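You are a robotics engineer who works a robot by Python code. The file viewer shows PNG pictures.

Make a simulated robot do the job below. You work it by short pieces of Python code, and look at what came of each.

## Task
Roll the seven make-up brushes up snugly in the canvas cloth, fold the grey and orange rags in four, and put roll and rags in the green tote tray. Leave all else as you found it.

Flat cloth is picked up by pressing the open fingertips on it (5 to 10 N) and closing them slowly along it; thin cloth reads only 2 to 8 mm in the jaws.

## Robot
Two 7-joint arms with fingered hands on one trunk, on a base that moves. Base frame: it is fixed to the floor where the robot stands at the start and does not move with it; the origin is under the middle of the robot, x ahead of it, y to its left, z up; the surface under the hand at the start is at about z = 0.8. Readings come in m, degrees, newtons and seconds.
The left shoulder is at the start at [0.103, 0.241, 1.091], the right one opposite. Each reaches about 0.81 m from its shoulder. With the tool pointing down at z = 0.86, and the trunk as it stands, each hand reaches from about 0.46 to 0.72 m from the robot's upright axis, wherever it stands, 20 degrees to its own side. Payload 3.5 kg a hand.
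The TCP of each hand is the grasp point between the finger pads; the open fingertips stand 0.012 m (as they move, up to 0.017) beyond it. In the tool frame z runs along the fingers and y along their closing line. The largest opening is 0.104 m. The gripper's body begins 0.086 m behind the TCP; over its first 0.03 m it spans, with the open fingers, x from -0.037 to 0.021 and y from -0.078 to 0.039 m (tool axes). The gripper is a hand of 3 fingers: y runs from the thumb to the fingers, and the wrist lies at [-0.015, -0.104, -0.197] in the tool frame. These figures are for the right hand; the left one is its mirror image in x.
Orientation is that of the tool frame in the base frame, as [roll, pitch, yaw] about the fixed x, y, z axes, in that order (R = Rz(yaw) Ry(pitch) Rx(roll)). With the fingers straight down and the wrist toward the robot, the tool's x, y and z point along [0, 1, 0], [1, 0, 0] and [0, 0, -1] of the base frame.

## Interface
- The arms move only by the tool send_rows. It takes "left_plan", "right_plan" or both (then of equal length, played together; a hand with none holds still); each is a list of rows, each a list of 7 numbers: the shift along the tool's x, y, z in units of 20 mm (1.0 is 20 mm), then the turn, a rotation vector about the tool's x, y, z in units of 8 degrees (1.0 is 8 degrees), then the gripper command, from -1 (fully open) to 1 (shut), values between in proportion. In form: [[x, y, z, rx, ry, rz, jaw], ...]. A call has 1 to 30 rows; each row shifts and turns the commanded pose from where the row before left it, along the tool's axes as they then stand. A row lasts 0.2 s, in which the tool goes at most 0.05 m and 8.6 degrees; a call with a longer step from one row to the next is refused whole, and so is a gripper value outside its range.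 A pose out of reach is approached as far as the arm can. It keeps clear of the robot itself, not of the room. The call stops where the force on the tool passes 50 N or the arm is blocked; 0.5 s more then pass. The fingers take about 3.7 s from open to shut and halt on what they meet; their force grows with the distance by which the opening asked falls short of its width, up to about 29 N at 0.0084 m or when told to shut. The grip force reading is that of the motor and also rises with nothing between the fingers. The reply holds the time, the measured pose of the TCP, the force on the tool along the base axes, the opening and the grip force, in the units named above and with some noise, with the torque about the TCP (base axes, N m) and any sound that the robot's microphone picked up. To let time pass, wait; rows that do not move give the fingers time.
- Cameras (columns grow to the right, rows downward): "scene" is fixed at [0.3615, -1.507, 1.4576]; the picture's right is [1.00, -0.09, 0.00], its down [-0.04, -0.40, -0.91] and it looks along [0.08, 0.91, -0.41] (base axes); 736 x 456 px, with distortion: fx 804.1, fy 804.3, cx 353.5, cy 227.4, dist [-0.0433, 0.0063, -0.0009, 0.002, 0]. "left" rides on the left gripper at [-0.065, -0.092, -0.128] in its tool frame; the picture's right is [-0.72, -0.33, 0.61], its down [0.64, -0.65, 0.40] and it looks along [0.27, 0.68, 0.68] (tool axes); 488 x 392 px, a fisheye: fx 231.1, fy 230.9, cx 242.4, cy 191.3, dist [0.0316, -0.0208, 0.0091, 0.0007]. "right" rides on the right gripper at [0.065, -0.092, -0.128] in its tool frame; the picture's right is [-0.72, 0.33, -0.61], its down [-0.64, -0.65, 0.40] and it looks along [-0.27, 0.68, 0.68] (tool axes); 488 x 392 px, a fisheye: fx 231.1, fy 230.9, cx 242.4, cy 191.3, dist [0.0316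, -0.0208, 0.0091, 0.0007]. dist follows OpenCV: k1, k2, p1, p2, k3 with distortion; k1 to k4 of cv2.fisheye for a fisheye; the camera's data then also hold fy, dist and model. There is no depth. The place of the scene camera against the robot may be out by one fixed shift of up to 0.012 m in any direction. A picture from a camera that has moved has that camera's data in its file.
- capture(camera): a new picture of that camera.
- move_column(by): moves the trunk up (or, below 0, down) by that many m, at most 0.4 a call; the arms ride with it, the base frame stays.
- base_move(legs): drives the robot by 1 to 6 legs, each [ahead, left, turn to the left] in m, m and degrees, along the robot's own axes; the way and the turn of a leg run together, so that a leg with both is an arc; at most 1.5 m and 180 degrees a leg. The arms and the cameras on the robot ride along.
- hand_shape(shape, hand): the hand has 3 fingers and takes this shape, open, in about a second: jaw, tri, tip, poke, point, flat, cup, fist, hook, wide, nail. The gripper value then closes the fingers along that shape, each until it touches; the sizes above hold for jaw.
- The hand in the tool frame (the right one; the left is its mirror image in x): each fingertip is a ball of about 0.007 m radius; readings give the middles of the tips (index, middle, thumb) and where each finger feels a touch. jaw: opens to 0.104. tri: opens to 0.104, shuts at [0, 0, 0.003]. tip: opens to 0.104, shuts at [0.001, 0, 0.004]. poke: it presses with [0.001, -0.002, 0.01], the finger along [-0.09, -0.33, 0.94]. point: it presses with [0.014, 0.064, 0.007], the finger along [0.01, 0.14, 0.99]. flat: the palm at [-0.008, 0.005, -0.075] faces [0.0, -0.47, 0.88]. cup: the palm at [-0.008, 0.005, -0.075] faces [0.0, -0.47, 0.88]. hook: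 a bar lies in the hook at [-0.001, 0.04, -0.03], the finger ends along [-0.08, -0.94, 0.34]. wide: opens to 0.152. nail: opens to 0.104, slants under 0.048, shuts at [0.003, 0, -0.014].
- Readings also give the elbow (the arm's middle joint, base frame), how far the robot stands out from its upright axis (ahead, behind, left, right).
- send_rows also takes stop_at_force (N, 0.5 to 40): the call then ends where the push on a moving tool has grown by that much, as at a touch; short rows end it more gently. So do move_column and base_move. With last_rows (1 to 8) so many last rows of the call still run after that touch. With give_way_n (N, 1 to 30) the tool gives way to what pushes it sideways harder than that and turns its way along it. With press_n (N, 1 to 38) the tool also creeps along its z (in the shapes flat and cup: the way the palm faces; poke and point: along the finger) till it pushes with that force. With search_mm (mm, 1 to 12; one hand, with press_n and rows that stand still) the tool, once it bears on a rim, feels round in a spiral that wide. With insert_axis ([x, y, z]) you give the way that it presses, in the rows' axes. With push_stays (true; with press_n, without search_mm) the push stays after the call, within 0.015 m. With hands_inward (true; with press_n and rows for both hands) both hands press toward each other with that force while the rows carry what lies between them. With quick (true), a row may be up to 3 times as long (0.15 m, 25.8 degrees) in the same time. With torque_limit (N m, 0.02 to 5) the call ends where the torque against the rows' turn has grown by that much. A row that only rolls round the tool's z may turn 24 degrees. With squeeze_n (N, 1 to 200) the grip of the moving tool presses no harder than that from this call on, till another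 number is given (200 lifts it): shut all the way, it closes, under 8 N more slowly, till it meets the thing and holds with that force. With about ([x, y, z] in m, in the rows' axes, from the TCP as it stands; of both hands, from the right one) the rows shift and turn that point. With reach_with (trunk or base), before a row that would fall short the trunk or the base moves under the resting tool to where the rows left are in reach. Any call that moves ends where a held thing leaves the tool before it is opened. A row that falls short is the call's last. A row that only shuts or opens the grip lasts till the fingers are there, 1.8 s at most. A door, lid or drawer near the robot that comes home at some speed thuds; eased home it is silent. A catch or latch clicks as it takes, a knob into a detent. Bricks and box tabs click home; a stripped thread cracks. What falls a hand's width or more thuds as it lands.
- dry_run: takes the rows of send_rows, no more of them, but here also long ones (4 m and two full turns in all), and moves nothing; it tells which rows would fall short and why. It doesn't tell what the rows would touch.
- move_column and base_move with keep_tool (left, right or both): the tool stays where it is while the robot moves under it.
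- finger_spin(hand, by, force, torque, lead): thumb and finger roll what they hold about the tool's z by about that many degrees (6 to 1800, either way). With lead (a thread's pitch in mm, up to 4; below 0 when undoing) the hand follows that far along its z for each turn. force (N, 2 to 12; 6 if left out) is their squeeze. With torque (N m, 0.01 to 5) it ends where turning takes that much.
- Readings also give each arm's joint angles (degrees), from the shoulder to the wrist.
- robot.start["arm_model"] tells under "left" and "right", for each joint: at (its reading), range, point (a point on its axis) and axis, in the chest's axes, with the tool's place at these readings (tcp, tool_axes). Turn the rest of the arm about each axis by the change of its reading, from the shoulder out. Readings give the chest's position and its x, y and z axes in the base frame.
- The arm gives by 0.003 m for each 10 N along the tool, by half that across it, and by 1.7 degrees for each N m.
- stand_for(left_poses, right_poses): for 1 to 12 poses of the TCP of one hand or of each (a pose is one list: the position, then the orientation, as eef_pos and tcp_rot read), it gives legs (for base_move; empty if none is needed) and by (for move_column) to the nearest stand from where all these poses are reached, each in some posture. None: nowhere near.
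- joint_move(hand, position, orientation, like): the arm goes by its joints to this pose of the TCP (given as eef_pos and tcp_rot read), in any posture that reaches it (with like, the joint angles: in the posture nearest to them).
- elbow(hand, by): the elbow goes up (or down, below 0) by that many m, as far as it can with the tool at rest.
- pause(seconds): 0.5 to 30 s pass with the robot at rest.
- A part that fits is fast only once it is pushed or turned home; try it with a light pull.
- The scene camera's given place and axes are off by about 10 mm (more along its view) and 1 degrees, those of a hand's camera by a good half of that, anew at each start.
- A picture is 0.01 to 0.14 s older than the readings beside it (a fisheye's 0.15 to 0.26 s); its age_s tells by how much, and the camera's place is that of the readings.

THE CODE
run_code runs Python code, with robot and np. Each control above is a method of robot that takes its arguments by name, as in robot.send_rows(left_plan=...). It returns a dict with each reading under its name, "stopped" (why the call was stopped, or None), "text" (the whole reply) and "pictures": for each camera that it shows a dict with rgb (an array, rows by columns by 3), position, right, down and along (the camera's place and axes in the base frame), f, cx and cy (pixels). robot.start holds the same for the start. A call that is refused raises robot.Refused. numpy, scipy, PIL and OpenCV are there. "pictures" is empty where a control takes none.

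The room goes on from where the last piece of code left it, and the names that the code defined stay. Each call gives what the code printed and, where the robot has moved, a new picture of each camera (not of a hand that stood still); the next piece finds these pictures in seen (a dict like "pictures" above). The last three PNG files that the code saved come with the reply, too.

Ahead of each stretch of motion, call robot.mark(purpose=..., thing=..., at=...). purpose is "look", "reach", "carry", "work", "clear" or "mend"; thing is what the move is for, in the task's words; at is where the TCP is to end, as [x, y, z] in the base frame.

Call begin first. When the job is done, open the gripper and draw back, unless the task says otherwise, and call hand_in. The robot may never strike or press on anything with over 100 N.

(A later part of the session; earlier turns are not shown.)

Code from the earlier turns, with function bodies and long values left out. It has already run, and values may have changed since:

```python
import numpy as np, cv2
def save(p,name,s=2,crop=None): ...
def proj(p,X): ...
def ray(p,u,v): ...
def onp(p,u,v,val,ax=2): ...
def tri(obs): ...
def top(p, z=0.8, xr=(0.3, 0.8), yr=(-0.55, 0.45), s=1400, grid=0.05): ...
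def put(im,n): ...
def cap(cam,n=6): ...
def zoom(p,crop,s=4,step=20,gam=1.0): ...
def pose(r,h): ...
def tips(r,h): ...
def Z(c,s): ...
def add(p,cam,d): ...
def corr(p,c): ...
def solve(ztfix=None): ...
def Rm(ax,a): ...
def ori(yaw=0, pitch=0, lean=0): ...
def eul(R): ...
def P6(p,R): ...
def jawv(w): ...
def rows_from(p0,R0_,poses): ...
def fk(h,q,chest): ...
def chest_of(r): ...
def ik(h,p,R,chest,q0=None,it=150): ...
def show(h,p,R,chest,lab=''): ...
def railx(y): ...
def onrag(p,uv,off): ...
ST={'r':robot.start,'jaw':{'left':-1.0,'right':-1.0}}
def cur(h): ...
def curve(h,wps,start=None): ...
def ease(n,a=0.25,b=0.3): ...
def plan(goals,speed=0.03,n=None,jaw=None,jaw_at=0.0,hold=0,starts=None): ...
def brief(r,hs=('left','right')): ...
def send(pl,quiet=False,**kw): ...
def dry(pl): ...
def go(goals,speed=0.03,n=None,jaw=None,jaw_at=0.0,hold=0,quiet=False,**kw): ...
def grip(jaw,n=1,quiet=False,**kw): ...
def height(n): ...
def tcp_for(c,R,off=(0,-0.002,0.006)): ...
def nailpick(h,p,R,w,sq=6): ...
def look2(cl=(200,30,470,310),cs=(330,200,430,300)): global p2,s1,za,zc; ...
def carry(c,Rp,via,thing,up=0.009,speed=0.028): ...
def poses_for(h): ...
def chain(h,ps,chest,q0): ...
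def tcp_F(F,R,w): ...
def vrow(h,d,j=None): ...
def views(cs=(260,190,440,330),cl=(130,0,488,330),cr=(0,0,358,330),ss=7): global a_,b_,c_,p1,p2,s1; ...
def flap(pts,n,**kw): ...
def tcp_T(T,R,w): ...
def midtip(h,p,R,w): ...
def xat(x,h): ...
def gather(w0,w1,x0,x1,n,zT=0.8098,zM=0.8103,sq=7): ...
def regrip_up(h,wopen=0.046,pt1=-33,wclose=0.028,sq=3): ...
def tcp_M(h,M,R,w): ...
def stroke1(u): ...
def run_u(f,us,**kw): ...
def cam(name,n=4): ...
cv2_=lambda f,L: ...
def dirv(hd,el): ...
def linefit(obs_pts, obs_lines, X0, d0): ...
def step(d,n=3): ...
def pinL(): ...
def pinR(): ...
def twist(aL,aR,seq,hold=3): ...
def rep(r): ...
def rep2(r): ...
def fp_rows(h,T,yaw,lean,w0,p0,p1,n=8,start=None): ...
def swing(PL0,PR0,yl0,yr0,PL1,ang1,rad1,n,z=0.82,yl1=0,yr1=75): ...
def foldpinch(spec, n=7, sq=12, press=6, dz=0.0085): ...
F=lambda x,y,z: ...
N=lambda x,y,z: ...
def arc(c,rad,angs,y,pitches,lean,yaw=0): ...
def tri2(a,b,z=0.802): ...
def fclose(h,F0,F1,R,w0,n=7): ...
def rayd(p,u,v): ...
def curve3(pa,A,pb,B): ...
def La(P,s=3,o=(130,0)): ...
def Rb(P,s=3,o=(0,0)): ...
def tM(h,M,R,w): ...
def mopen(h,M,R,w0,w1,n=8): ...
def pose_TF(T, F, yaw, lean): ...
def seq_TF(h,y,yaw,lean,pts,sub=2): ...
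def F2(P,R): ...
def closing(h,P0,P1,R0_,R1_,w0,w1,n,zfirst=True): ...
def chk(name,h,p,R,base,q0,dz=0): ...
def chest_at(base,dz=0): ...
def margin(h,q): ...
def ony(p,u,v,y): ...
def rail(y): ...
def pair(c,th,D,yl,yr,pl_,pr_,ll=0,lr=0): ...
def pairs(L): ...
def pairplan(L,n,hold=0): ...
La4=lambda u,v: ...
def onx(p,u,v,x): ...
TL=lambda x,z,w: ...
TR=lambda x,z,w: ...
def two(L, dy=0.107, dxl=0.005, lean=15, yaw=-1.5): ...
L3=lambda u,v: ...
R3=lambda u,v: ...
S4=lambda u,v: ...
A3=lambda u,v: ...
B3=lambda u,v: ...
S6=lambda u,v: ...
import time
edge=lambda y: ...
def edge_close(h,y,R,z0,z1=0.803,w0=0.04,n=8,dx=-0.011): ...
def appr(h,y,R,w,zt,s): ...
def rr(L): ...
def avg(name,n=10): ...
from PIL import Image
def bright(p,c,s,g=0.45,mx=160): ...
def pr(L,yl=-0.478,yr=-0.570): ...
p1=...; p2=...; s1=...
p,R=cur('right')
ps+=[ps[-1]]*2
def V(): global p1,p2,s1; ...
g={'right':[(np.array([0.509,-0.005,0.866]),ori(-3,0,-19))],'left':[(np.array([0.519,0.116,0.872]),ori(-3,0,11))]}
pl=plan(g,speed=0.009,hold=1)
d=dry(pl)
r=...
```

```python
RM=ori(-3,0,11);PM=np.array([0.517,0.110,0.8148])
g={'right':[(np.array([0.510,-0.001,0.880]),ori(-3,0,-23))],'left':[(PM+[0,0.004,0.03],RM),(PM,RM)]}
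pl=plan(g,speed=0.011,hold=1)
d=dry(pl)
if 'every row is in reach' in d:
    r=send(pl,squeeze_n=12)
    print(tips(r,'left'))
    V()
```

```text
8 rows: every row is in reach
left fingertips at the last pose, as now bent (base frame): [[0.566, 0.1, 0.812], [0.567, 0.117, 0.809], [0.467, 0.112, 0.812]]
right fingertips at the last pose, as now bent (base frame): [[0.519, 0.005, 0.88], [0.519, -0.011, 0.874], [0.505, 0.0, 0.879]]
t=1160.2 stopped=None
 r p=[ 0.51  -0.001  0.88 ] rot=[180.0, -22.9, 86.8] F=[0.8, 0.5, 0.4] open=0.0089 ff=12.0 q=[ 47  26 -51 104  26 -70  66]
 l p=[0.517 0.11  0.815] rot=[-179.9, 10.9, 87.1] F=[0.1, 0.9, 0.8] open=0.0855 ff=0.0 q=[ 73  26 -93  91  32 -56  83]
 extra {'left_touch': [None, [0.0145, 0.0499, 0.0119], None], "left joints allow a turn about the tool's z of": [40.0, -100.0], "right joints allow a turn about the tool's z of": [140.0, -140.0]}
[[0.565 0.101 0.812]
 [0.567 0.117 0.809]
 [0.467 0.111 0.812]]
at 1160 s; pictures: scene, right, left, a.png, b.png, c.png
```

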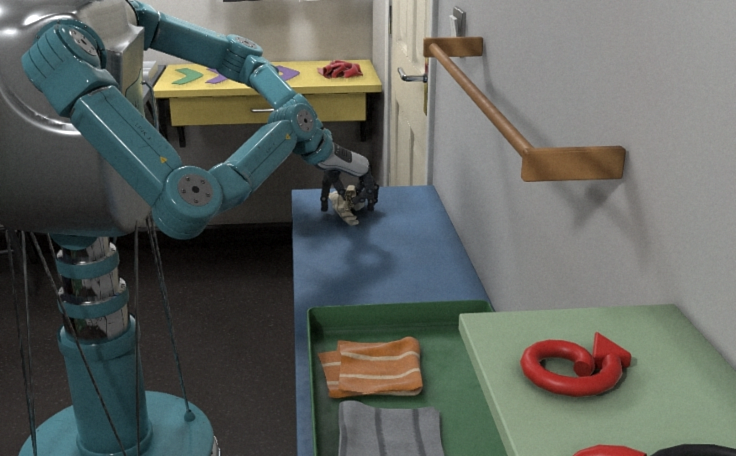

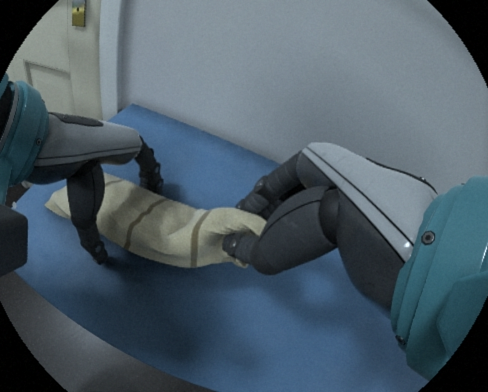

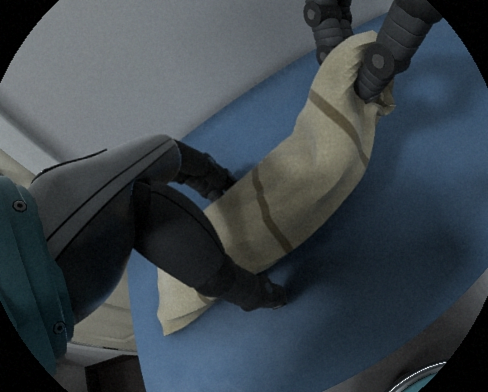

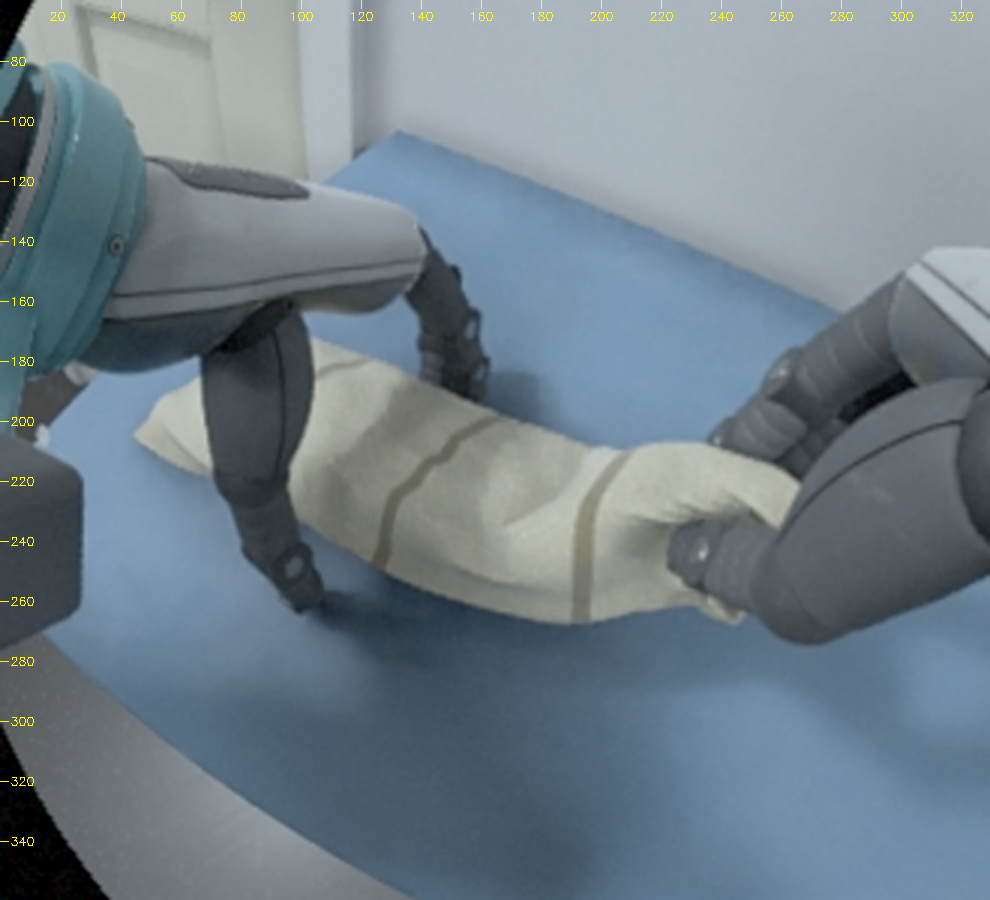

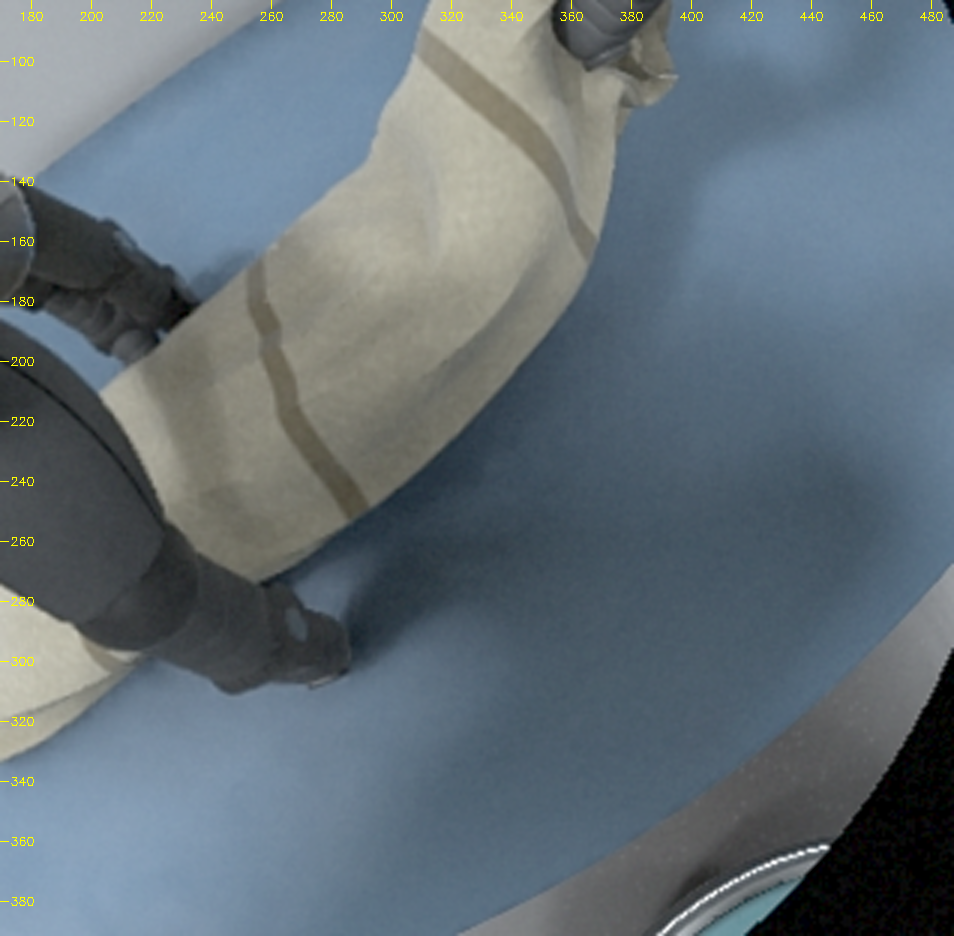

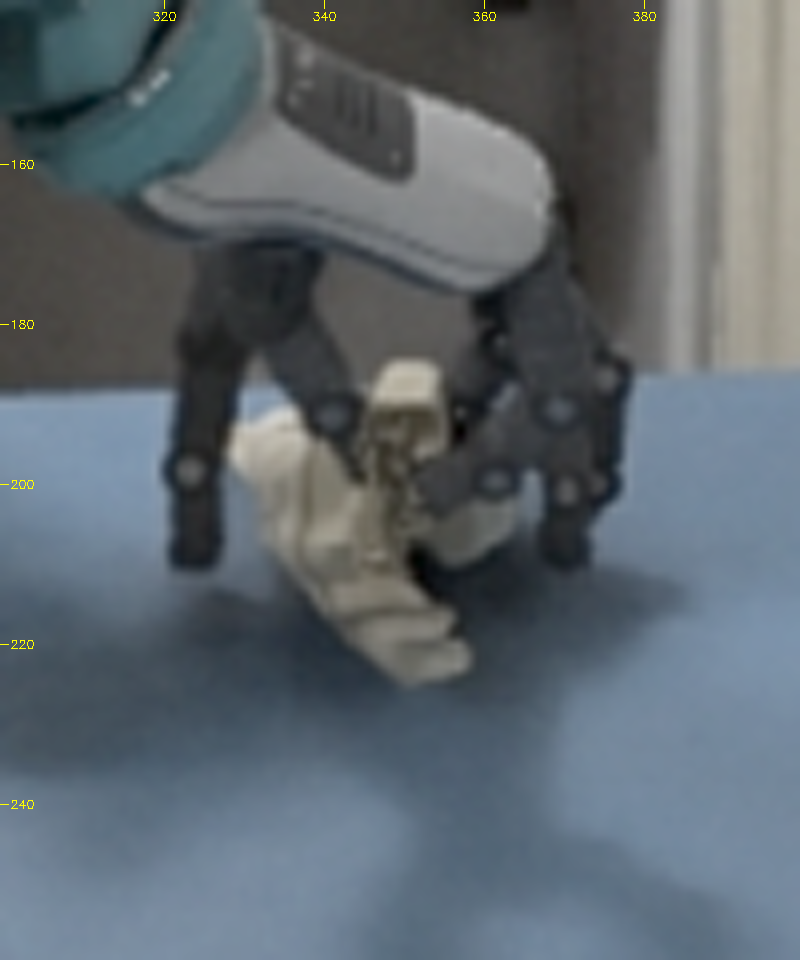

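```python
p,R=cur('left')
ps=closing('left',p,(0.517,0.109,0.8152),R,R,0.085,0.0,17)
ps[-1]=(ps[-1][0],R,1.0);ps+=[ps[-1]]*3
r=send({'left_plan':rows_from(p,R,ps)},squeeze_n=9)
print(tips(r,'left'))
V()
```

```text
t=1165.8 stopped=None
 l p=[0.517 0.108 0.815] rot=[-179.9, 10.9, 87.1] F=[0.2, 0.7, 0.0] open=0.0141 ff=9.1 q=[ 73  26 -93  91  32 -56  83]
 extra {'left_mean force': [0.29, 0.86, 0.02], 'right_mean force': [0.78, 0.41, 0.87], "left joints allow a turn about the tool's z of": [40.0, -100.0]}
[[0.527 0.101 0.814]
 [0.529 0.117 0.81 ]
 [0.511 0.107 0.815]]
at 1167 s; pictures: scene, left, a.png, b.png, c.png
```

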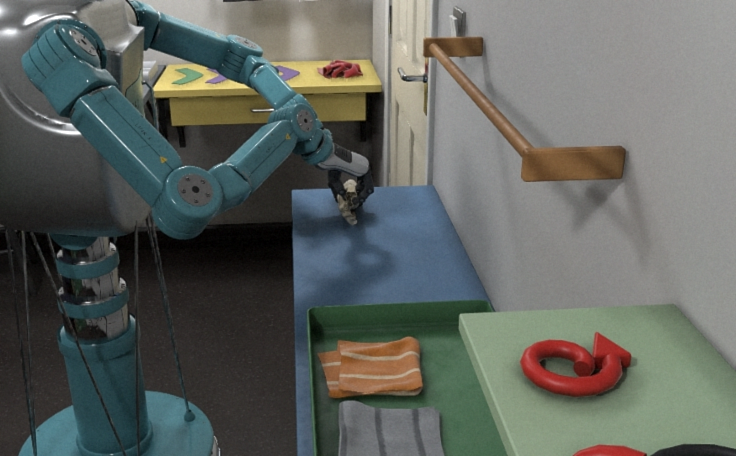

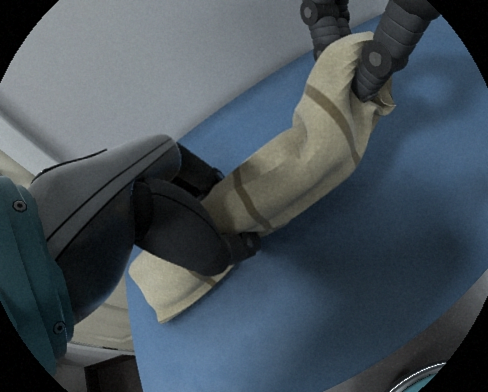

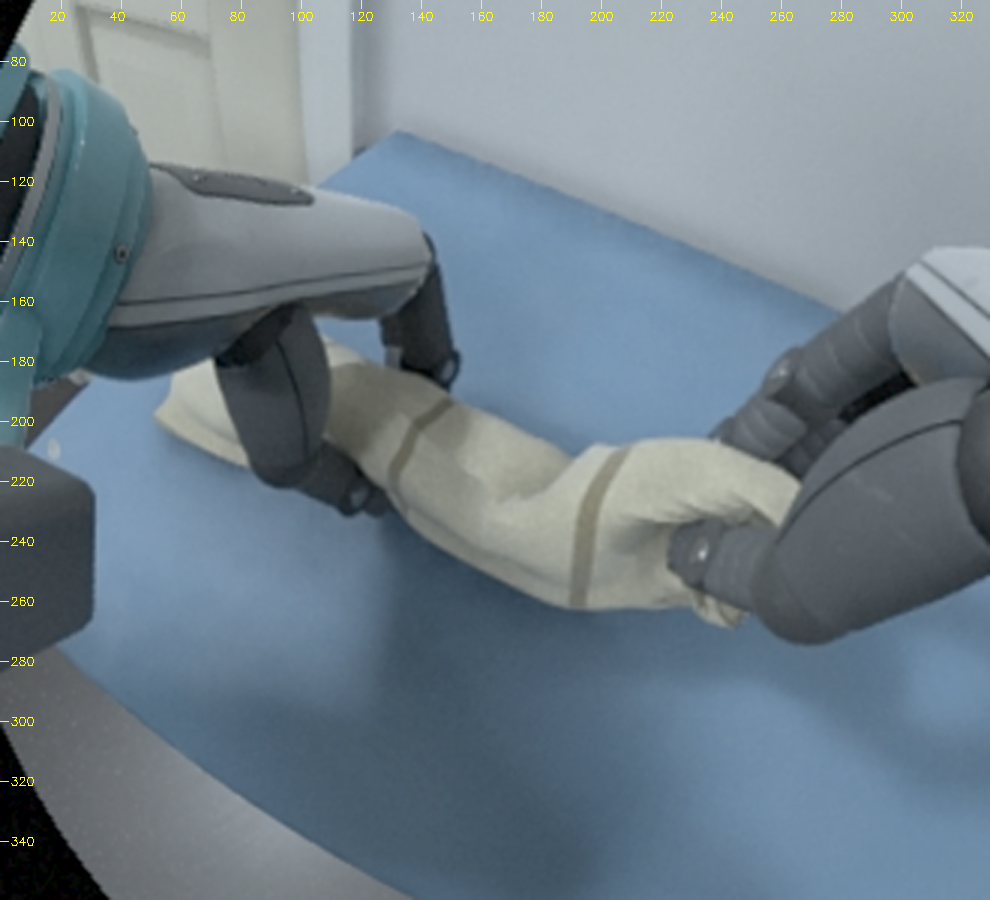

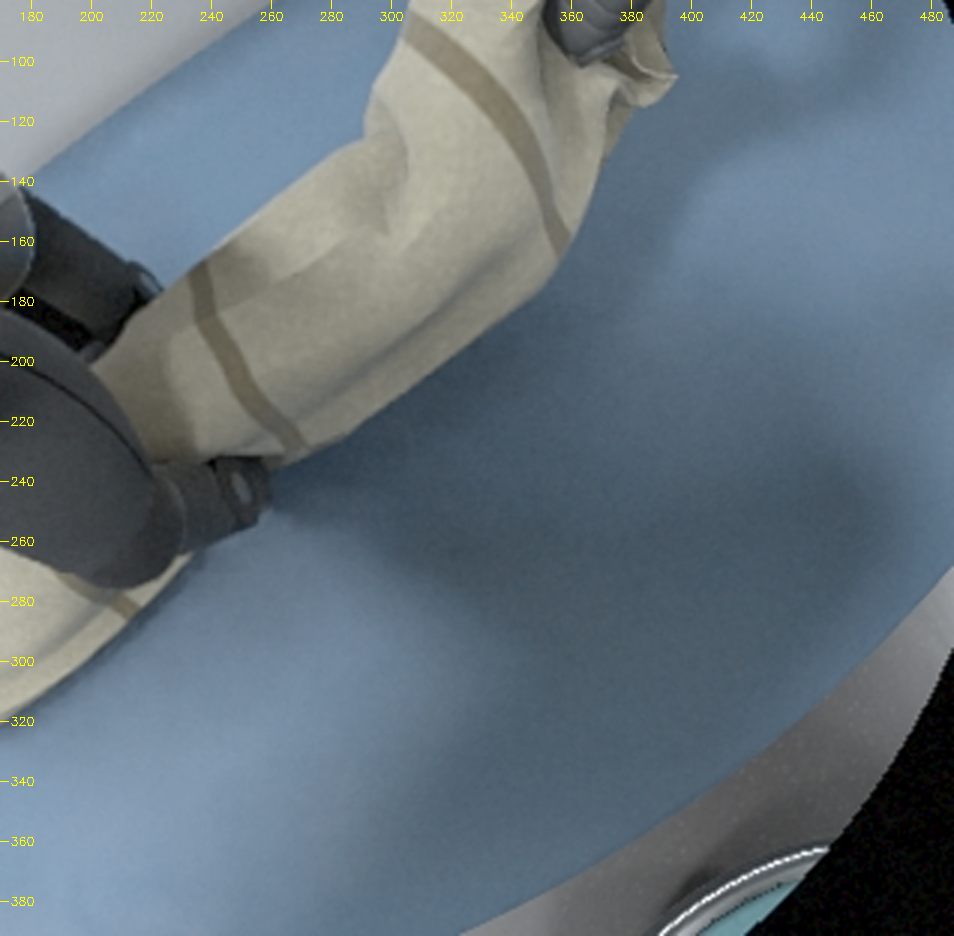

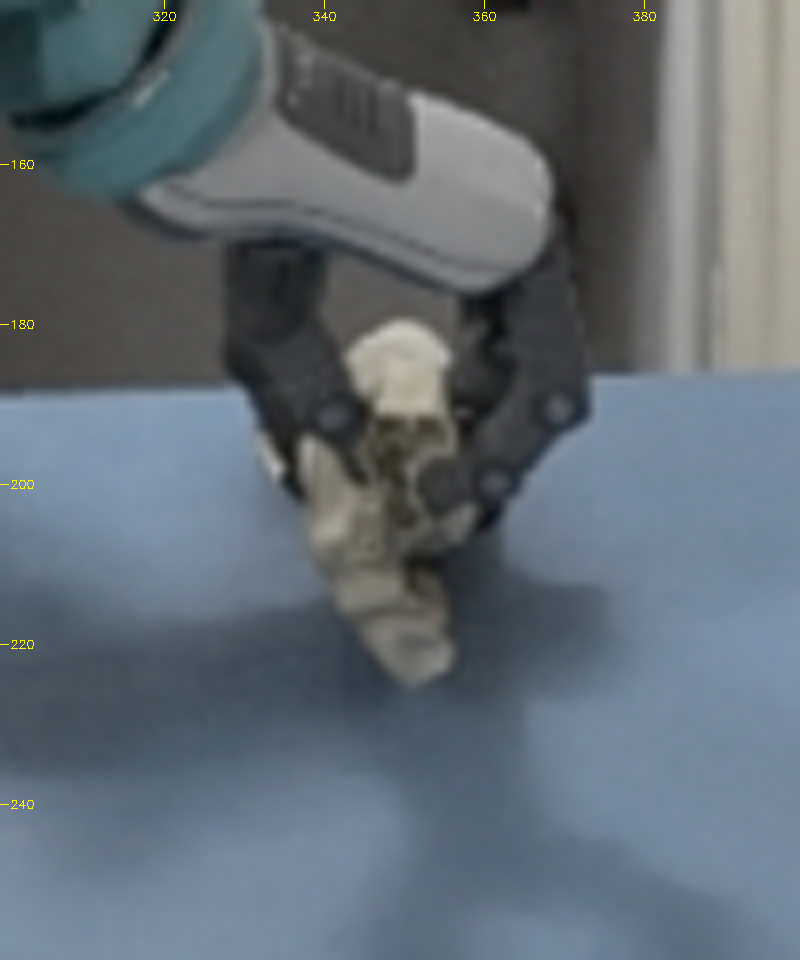

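```python
g={'left':[(np.array([0.517,0.110,0.85]),ori(-3,-2,7)),(np.array([0.520,0.111,0.905]),ori(-3,-8,5))],
   'right':[(np.array([0.510,-0.004,0.902]),ori(-3,-2,-22)),(np.array([0.511,-0.006,0.943]),ori(-3,-8,-22))]}
pl=plan(g,speed=0.011,hold=2)
d=dry(pl)
if 'every row is in reach' in d:
    robot.mark(purpose='carry',thing='brush roll',at=[0.62,-0.565,0.818])
    r=send(pl,squeeze_n=12)
    s1=cam('scene');p2=cam('left');p1=cam('right')
    put(zoom(p1,(0,60,330,360),3,gam=0.6),'a.png');put(zoom(p2,(100,20,450,392),3,gam=0.6),'b.png');put(zoom(s1,(300,120,400,240),8,gam=0.7),'c.png')
```

```text
13 rows: every row is in reach
left fingertips at the last pose, as now bent (base frame): [[0.53, 0.104, 0.904], [0.531, 0.12, 0.903], [0.514, 0.111, 0.904]]
right fingertips at the last pose, as now bent (base frame): [[0.52, 0.0, 0.944], [0.521, -0.017, 0.938], [0.506, -0.005, 0.942]]
t=1172.2 stopped=None
 l p=[0.519 0.111 0.905] rot=[171.7, 4.8, 86.0] F=[0.5, 1.3, -0.8] open=0.0078 ff=12.5 q=[ 81  28 -92 104  29 -71  85]
 r p=[ 0.511 -0.006  0.943] rot=[171.5, -21.8, 90.3] F=[0.4, 0.9, 1.2] open=0.0089 ff=12.0 q=[ 50  29 -50 113  24 -75  68]
 extra {'left_mean force': [0.41, 1.28, -0.75], 'right_mean force': [0.4, 0.91, 1.37], "left joints allow a turn about the tool's z of": [50.0, -130.0], "right joints allow a turn about the tool's z of": [120.0, -210.0]}
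at 1173 s; pictures: scene, right, left, a.png, b.png, c.png
```

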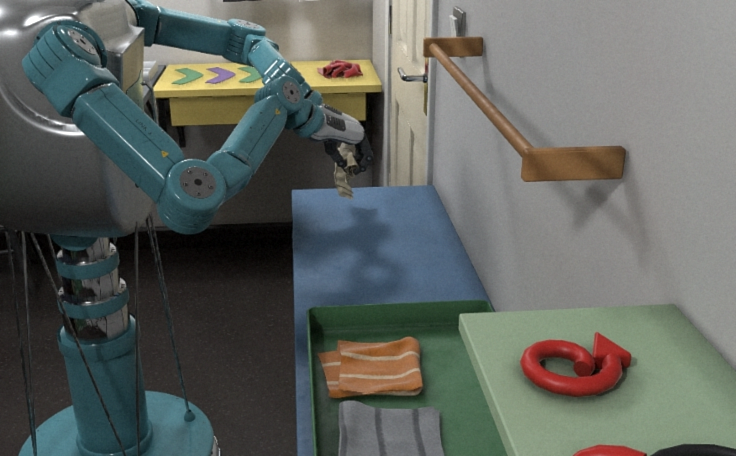

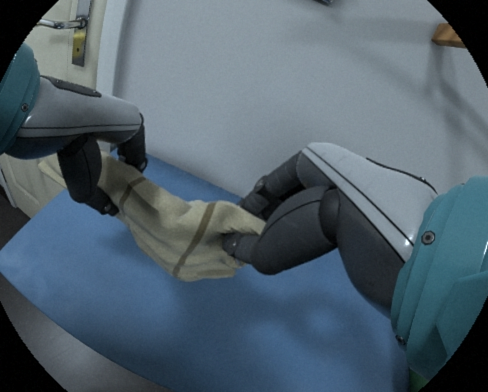

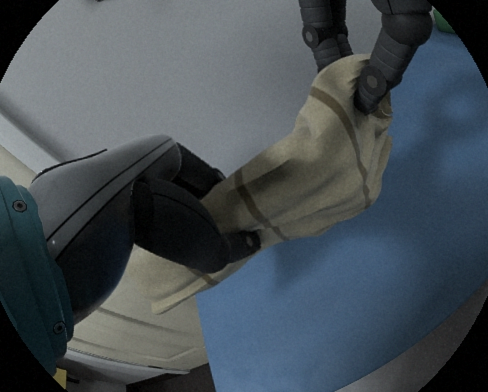

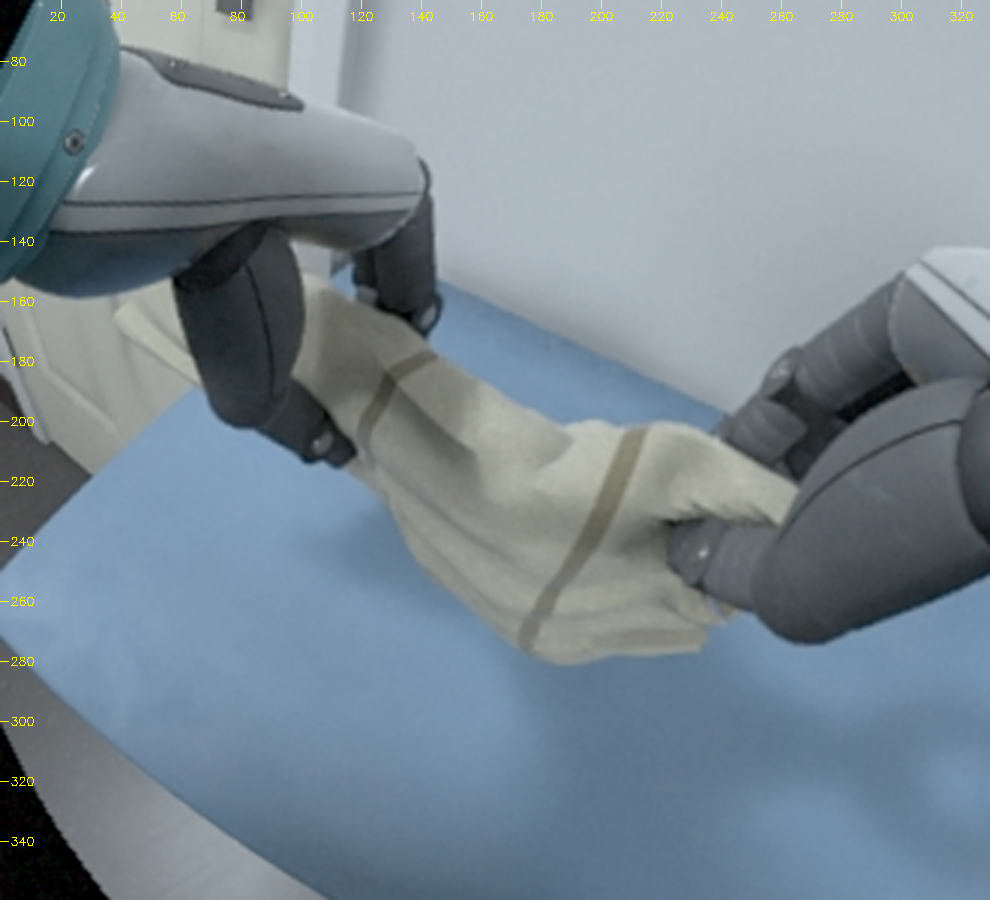

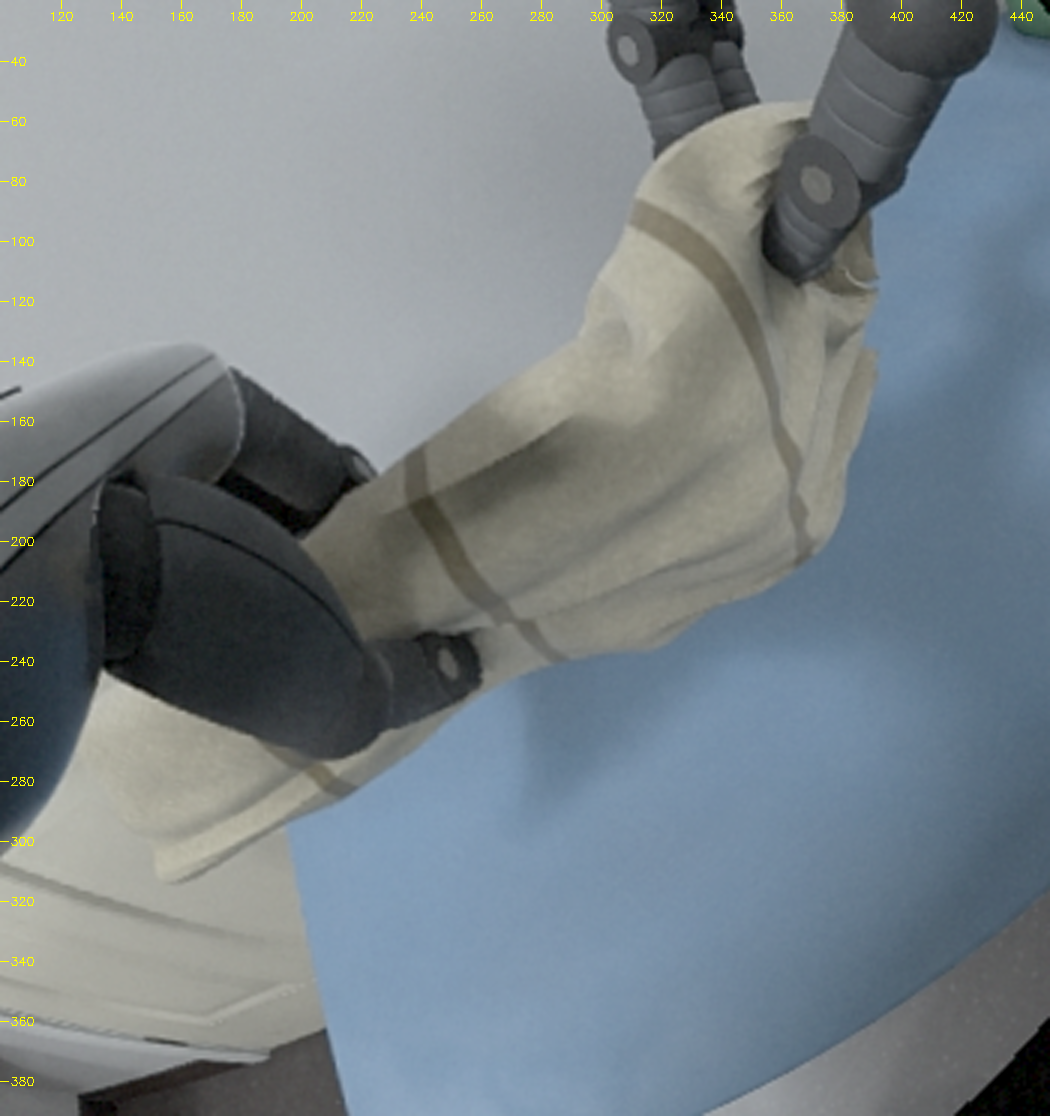

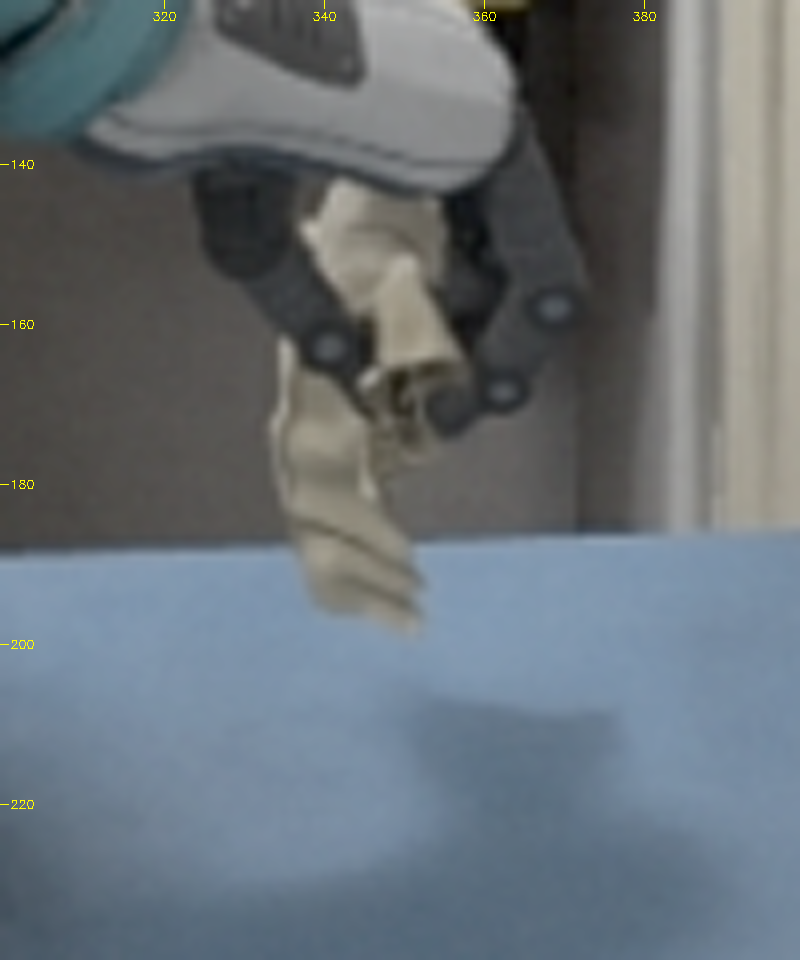

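```python
r=robot.base_move(legs=[[0.025,-0.635,0]]);ST['r']={**ST['r'],**r};print(r['stopped']);print(r['left_eef_pos'],r['right_eef_pos'],r['left_opening'],r['right_opening'],r['robot x, y, heading'])
s1=cam('scene');p2=cam('left');p1=cam('right')
put(zoom(p1,(0,60,400,392),3,gam=0.6),'a.png');put(zoom(p2,(100,20,488,392),3,gam=0.6),'b.png');put(zoom(s1,(330,260,490,456),5,gam=0.7),'c.png')
print(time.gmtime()[3:5])
```

```text
Traceback (most recent call last):
  File "code355", line 1, in <module>
    r=robot.base_move(legs=[[0.025,-0.635,0]]);ST['r']={**ST['r'],**r};print(r['stopped']);print(r['left_eef_pos'],r['right_eef_pos'],r['left_opening'],r['right_opening'],r['robot x, y, heading'])
Refused: the controller broke the call off; the robot may have moved
at 1189 s; pictures: scene, right, left
```

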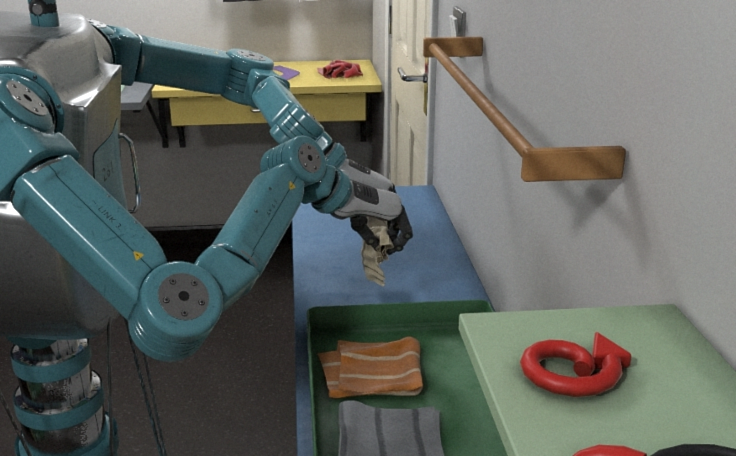

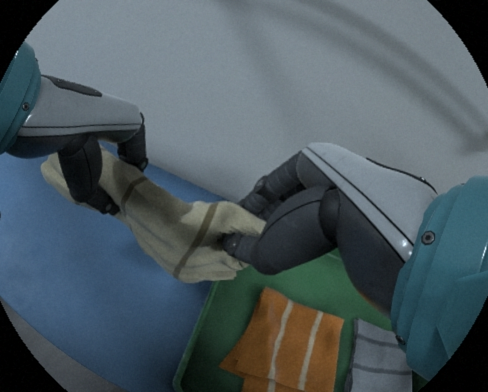

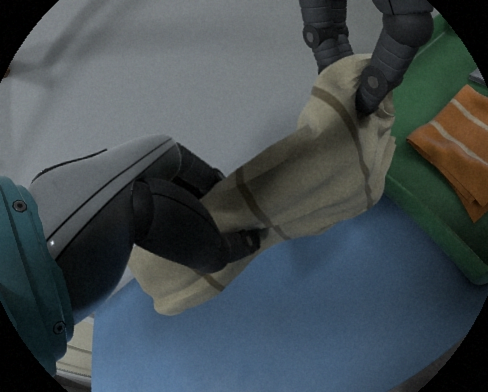

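```python
print(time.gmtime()[3:6])
t0=time.time()
r=robot.pause(seconds=0.5);ST['r']={**ST['r'],**r};print(r['text']);print(time.time()-t0)
s1=cam('scene');p2=cam('left');p1=cam('right')
put(zoom(p1,(0,60,400,392),3,gam=0.6),'a.png');put(zoom(p2,(100,20,488,392),3,gam=0.6),'b.png');put(zoom(s1,(330,180,450,320),7,gam=0.7),'c.png')
```

```text
(1, 40, 33)
time: 1192.9
left_eef_pos: [0.5349, -0.2643, 0.9055]
left_tcp_rot: [171.8, 4.7, 85.8]
left_force: [0.1, 1.2, -0.5]
left_mean force: [0.03, 1.26, -0.57]
left_torque: [-0.14, 0.06, -0.1]
left_opening: 0.0078
left_finger_force: 11.9
left_shape: jaw
left_fingertips: [[-0.0061, 0.0088, 0.0029], [0.0098, 0.0095, 0.0029], [-0.0004, -0.0044, 0.0005]]
left_joint angles: [81.3, 27.4, -91.4, 103.8, 29.3, -71.1, 84.9]
left_elbow: [0.318, 0.039, 1.117]
right_eef_pos: [0.5257, -0.3815, 0.9429]
right_tcp_rot: [171.5, -21.9, 90.1]
right_force: [1.4, 0.9, 1.8]
right_mean force: [1.31, 1.03, 1.8]
right_torque: [-0.23, 0.34, 0.02]
right_opening: 0.0089
right_finger_force: 11.7
right_shape: jaw
right_fingertips: [[0.0057, 0.0089, 0.0031], [-0.0108, 0.0099, 0.0019], [0.0007, -0.0048, 0.0004]]
right_joint angles: [50.5, 28.9, -50.1, 112.9, 23.5, -75.0, 68.2]
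right_elbow: [0.249, -0.682, 1.008]
trunk travel left (down, up): [-0.293, 0.461]
robot x, y, heading: [-0.0184, -0.3163, -0.0]
stands out: [0.6, 0.24, 0.41, 0.44]
chest position: [0.0288, -0.3148, 1.1991]
chest axes: [[0.9911, -0.0003, -0.133], [0.0003, 1.0, 0.0], [0.133, 0.0, 0.9911]]
93.10654187202454
at 1194 s; pictures: scene, a.png, b.png, c.png
```

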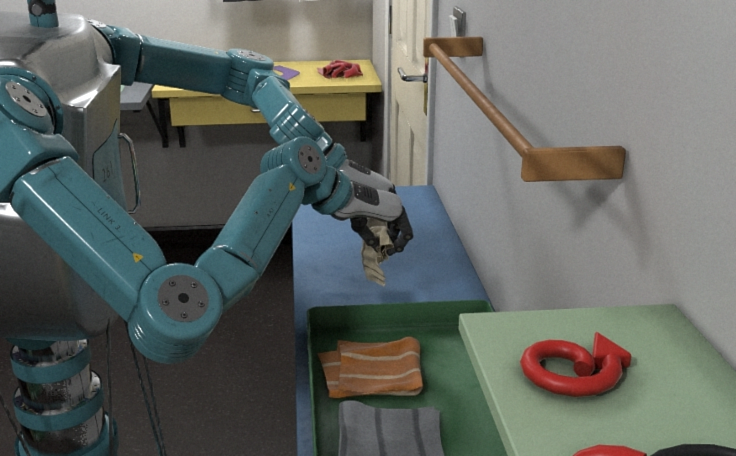

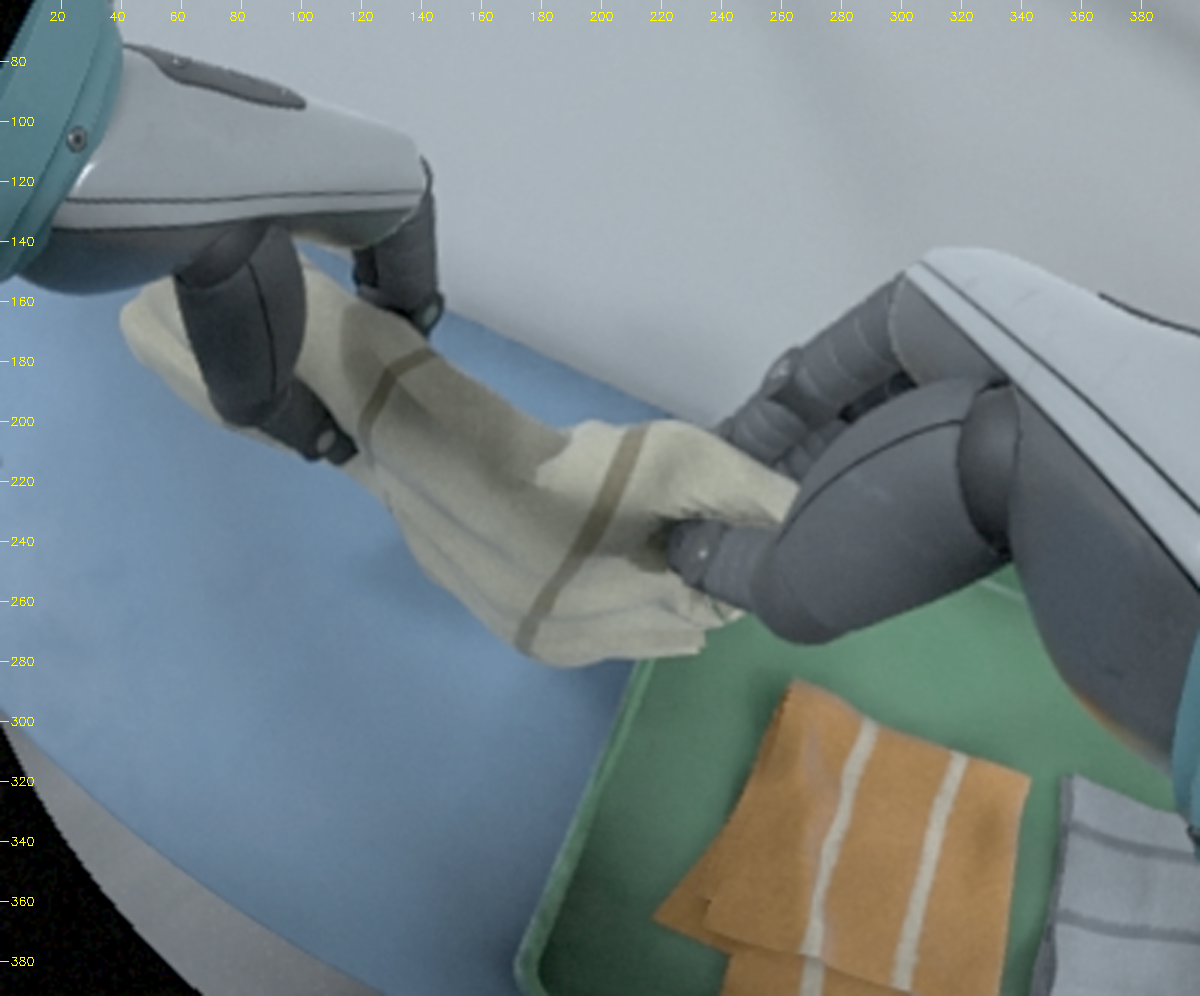

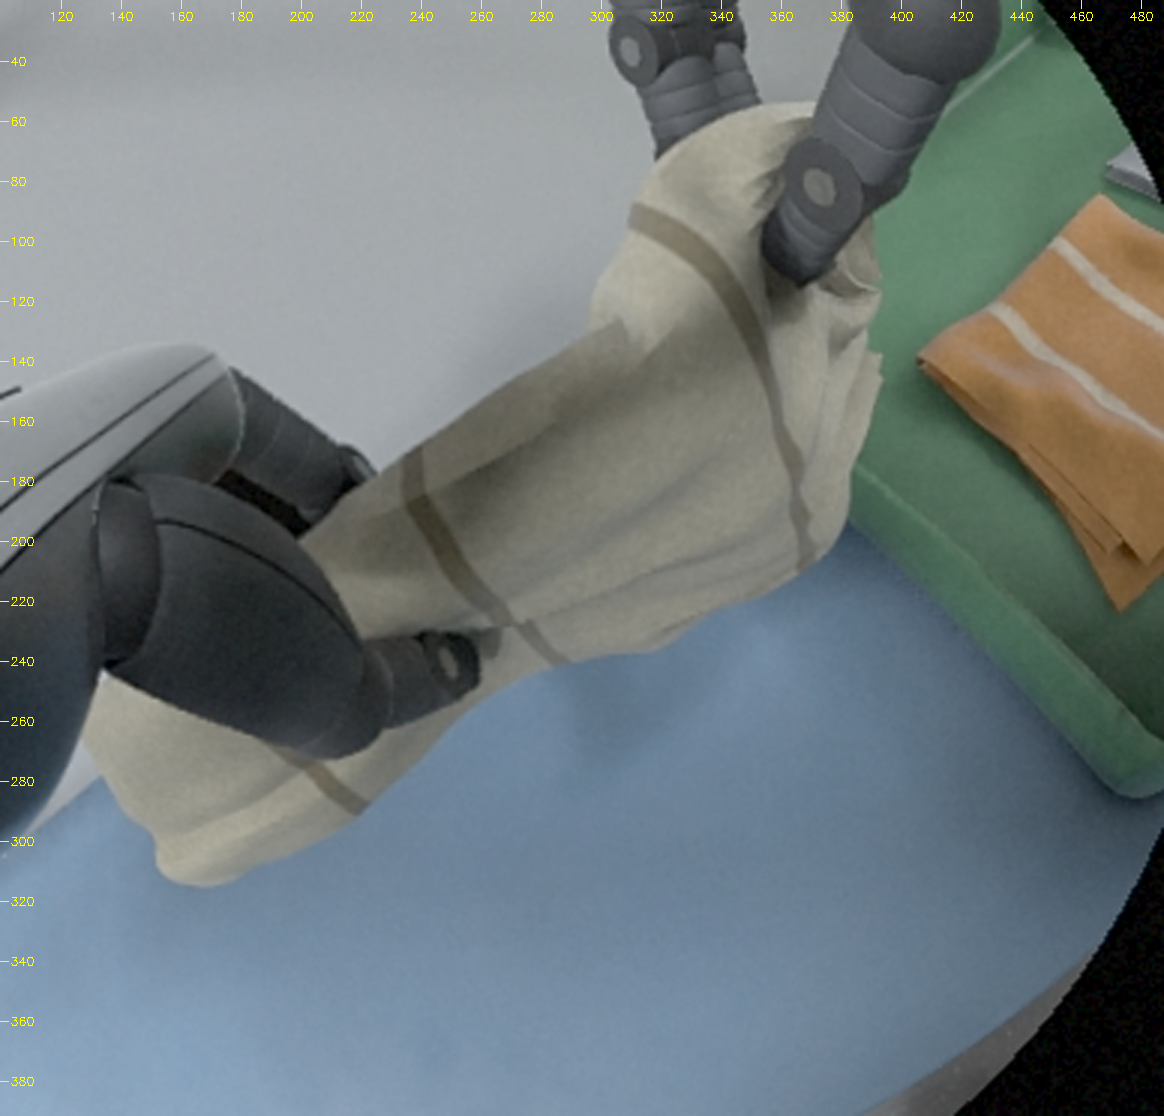

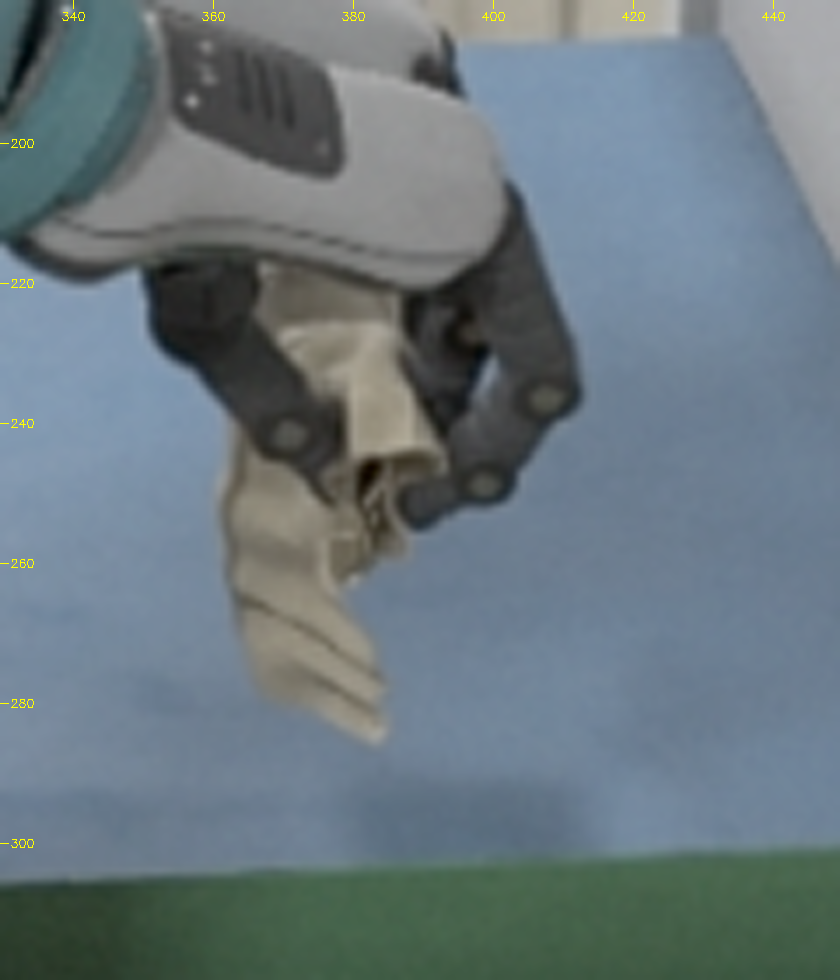

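```python
t0=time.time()
r=robot.base_move(legs=[[0.028,-0.18,0]]);ST['r']={**ST['r'],**r};print(r['stopped'],r['left_eef_pos'],r['robot x, y, heading'],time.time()-t0)
if not r['stopped'] and r['robot x, y, heading'][1]<-0.47:
    Ls=[(0.625,-0.505,0.895,-18,0.038),(0.657,-0.53,0.856,-22,0.036),(0.648,-0.53,0.833,-18,0.029),(0.631,-0.53,0.822,-12,0.017),(0.620,-0.53,0.8185,-8,0.008)]
    g={'left':[(np.array([x,y,z]),ori(-2,p,5)) for x,y,z,p,dz in Ls],'right':[(np.array([x-0.005,y-0.118,z+dz]),ori(-2,p,-22)) for x,y,z,p,dz in Ls]}
    pl=plan(g,speed=0.02)
    print(len(pl['left_plan']))
    r=send(pl,squeeze_n=12)
print(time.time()-t0,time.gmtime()[3:6])
```

```text
None [0.5621, -0.4408, 0.9057] [0.0092, -0.4909, -0.1] 249.90659976005554
15
t=1206.5 stopped=None
 l p=[ 0.62  -0.529  0.819] rot=[171.6, 4.9, 87.5] F=[1.0, 1.3, -1.2] open=0.0074 ff=12.5 q=[ 74   3 -94  65  24 -57  84]
 r p=[ 0.615 -0.647  0.826] rot=[171.5, -22.0, 91.2] F=[1.5, 0.3, 2.1] open=0.0089 ff=12.1 q=[ 46  35 -52  88  32 -44  54]
 extra {"left joints allow a turn about the tool's z of": [40.0, -50.0], "right joints allow a turn about the tool's z of": [120.0, -20.0]}
354.03622460365295 (1, 49, 12)
at 1207 s; pictures: scene, right, left
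```

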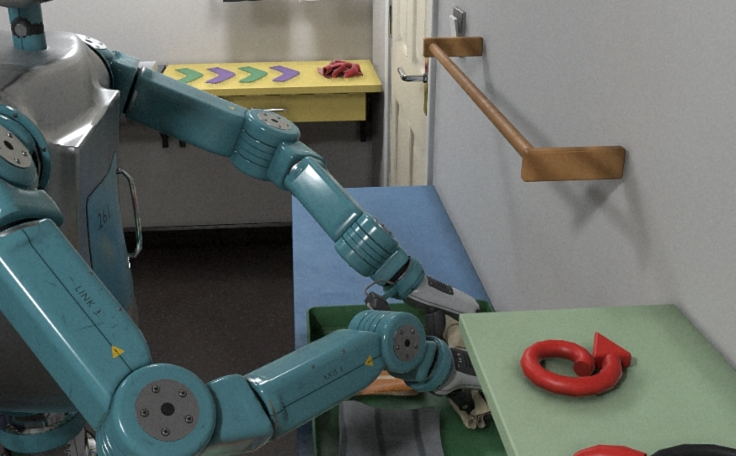

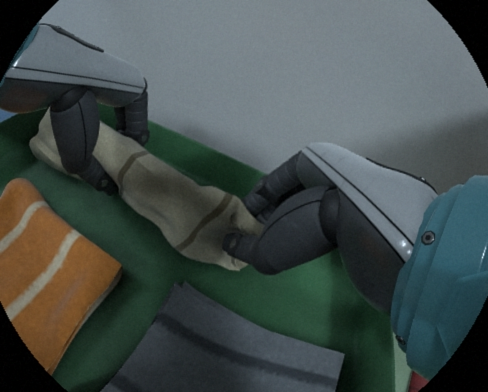

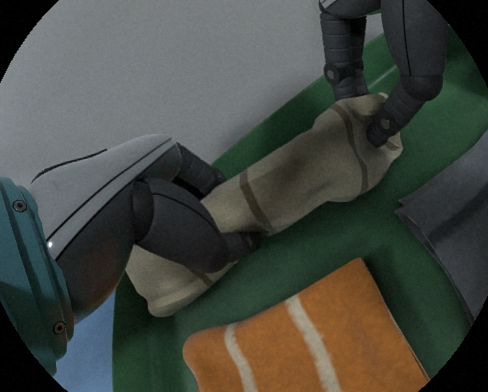

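```python
t0=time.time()
pl={}
for h,w1,ln,dy in (('left',0.064,5,0.03),('right',0.058,-22,-0.005)):
    p,R=cur(h);ps=[];n=11
    for i in range(1,n+1): ps.append((p+np.array([0.001*i/n,0,0.002*i/n]),ori(-2,-8+2*i/n,ln),jawv(0.010+(w1-0.010)*i/n)))
    q=ps[-1][0]
    for u in ease(9):
        v=max(0,(u-0.4)/0.6)**2
        ps.append((q+np.array([-0.05*v,dy*v,0.115*u]),ori(-2,-6,ln+(0 if h=='left' else 10*v)),jawv(w1)))
    pl[h+'_plan']=rows_from(p,R,ps)
robot.mark(purpose='clear',thing='brush roll',at=[0.571,-0.50,0.935])
r=send(pl,squeeze_n=12)
print(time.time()-t0,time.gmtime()[3:6])
```

```text
t=1211.0 stopped=None
 l p=[ 0.571 -0.499  0.936] rot=[174.4, 5.4, 87.5] F=[0.8, 0.7, 0.2] open=0.0636 ff=0.1 q=[ 84  16 -87  95  36 -76  83]
 r p=[ 0.566 -0.652  0.944] rot=[173.6, -11.6, 88.9] F=[1.6, 0.2, 1.2] open=0.0570 ff=0.0 q=[ 56  41 -52 112  33 -75  62]
 extra {"left joints allow a turn about the tool's z of": [120.0, -90.0], "right joints allow a turn about the tool's z of": [130.0, -200.0]}
61.81918478012085 (1, 51, 50)
at 1211 s; pictures: scene, right, left
```

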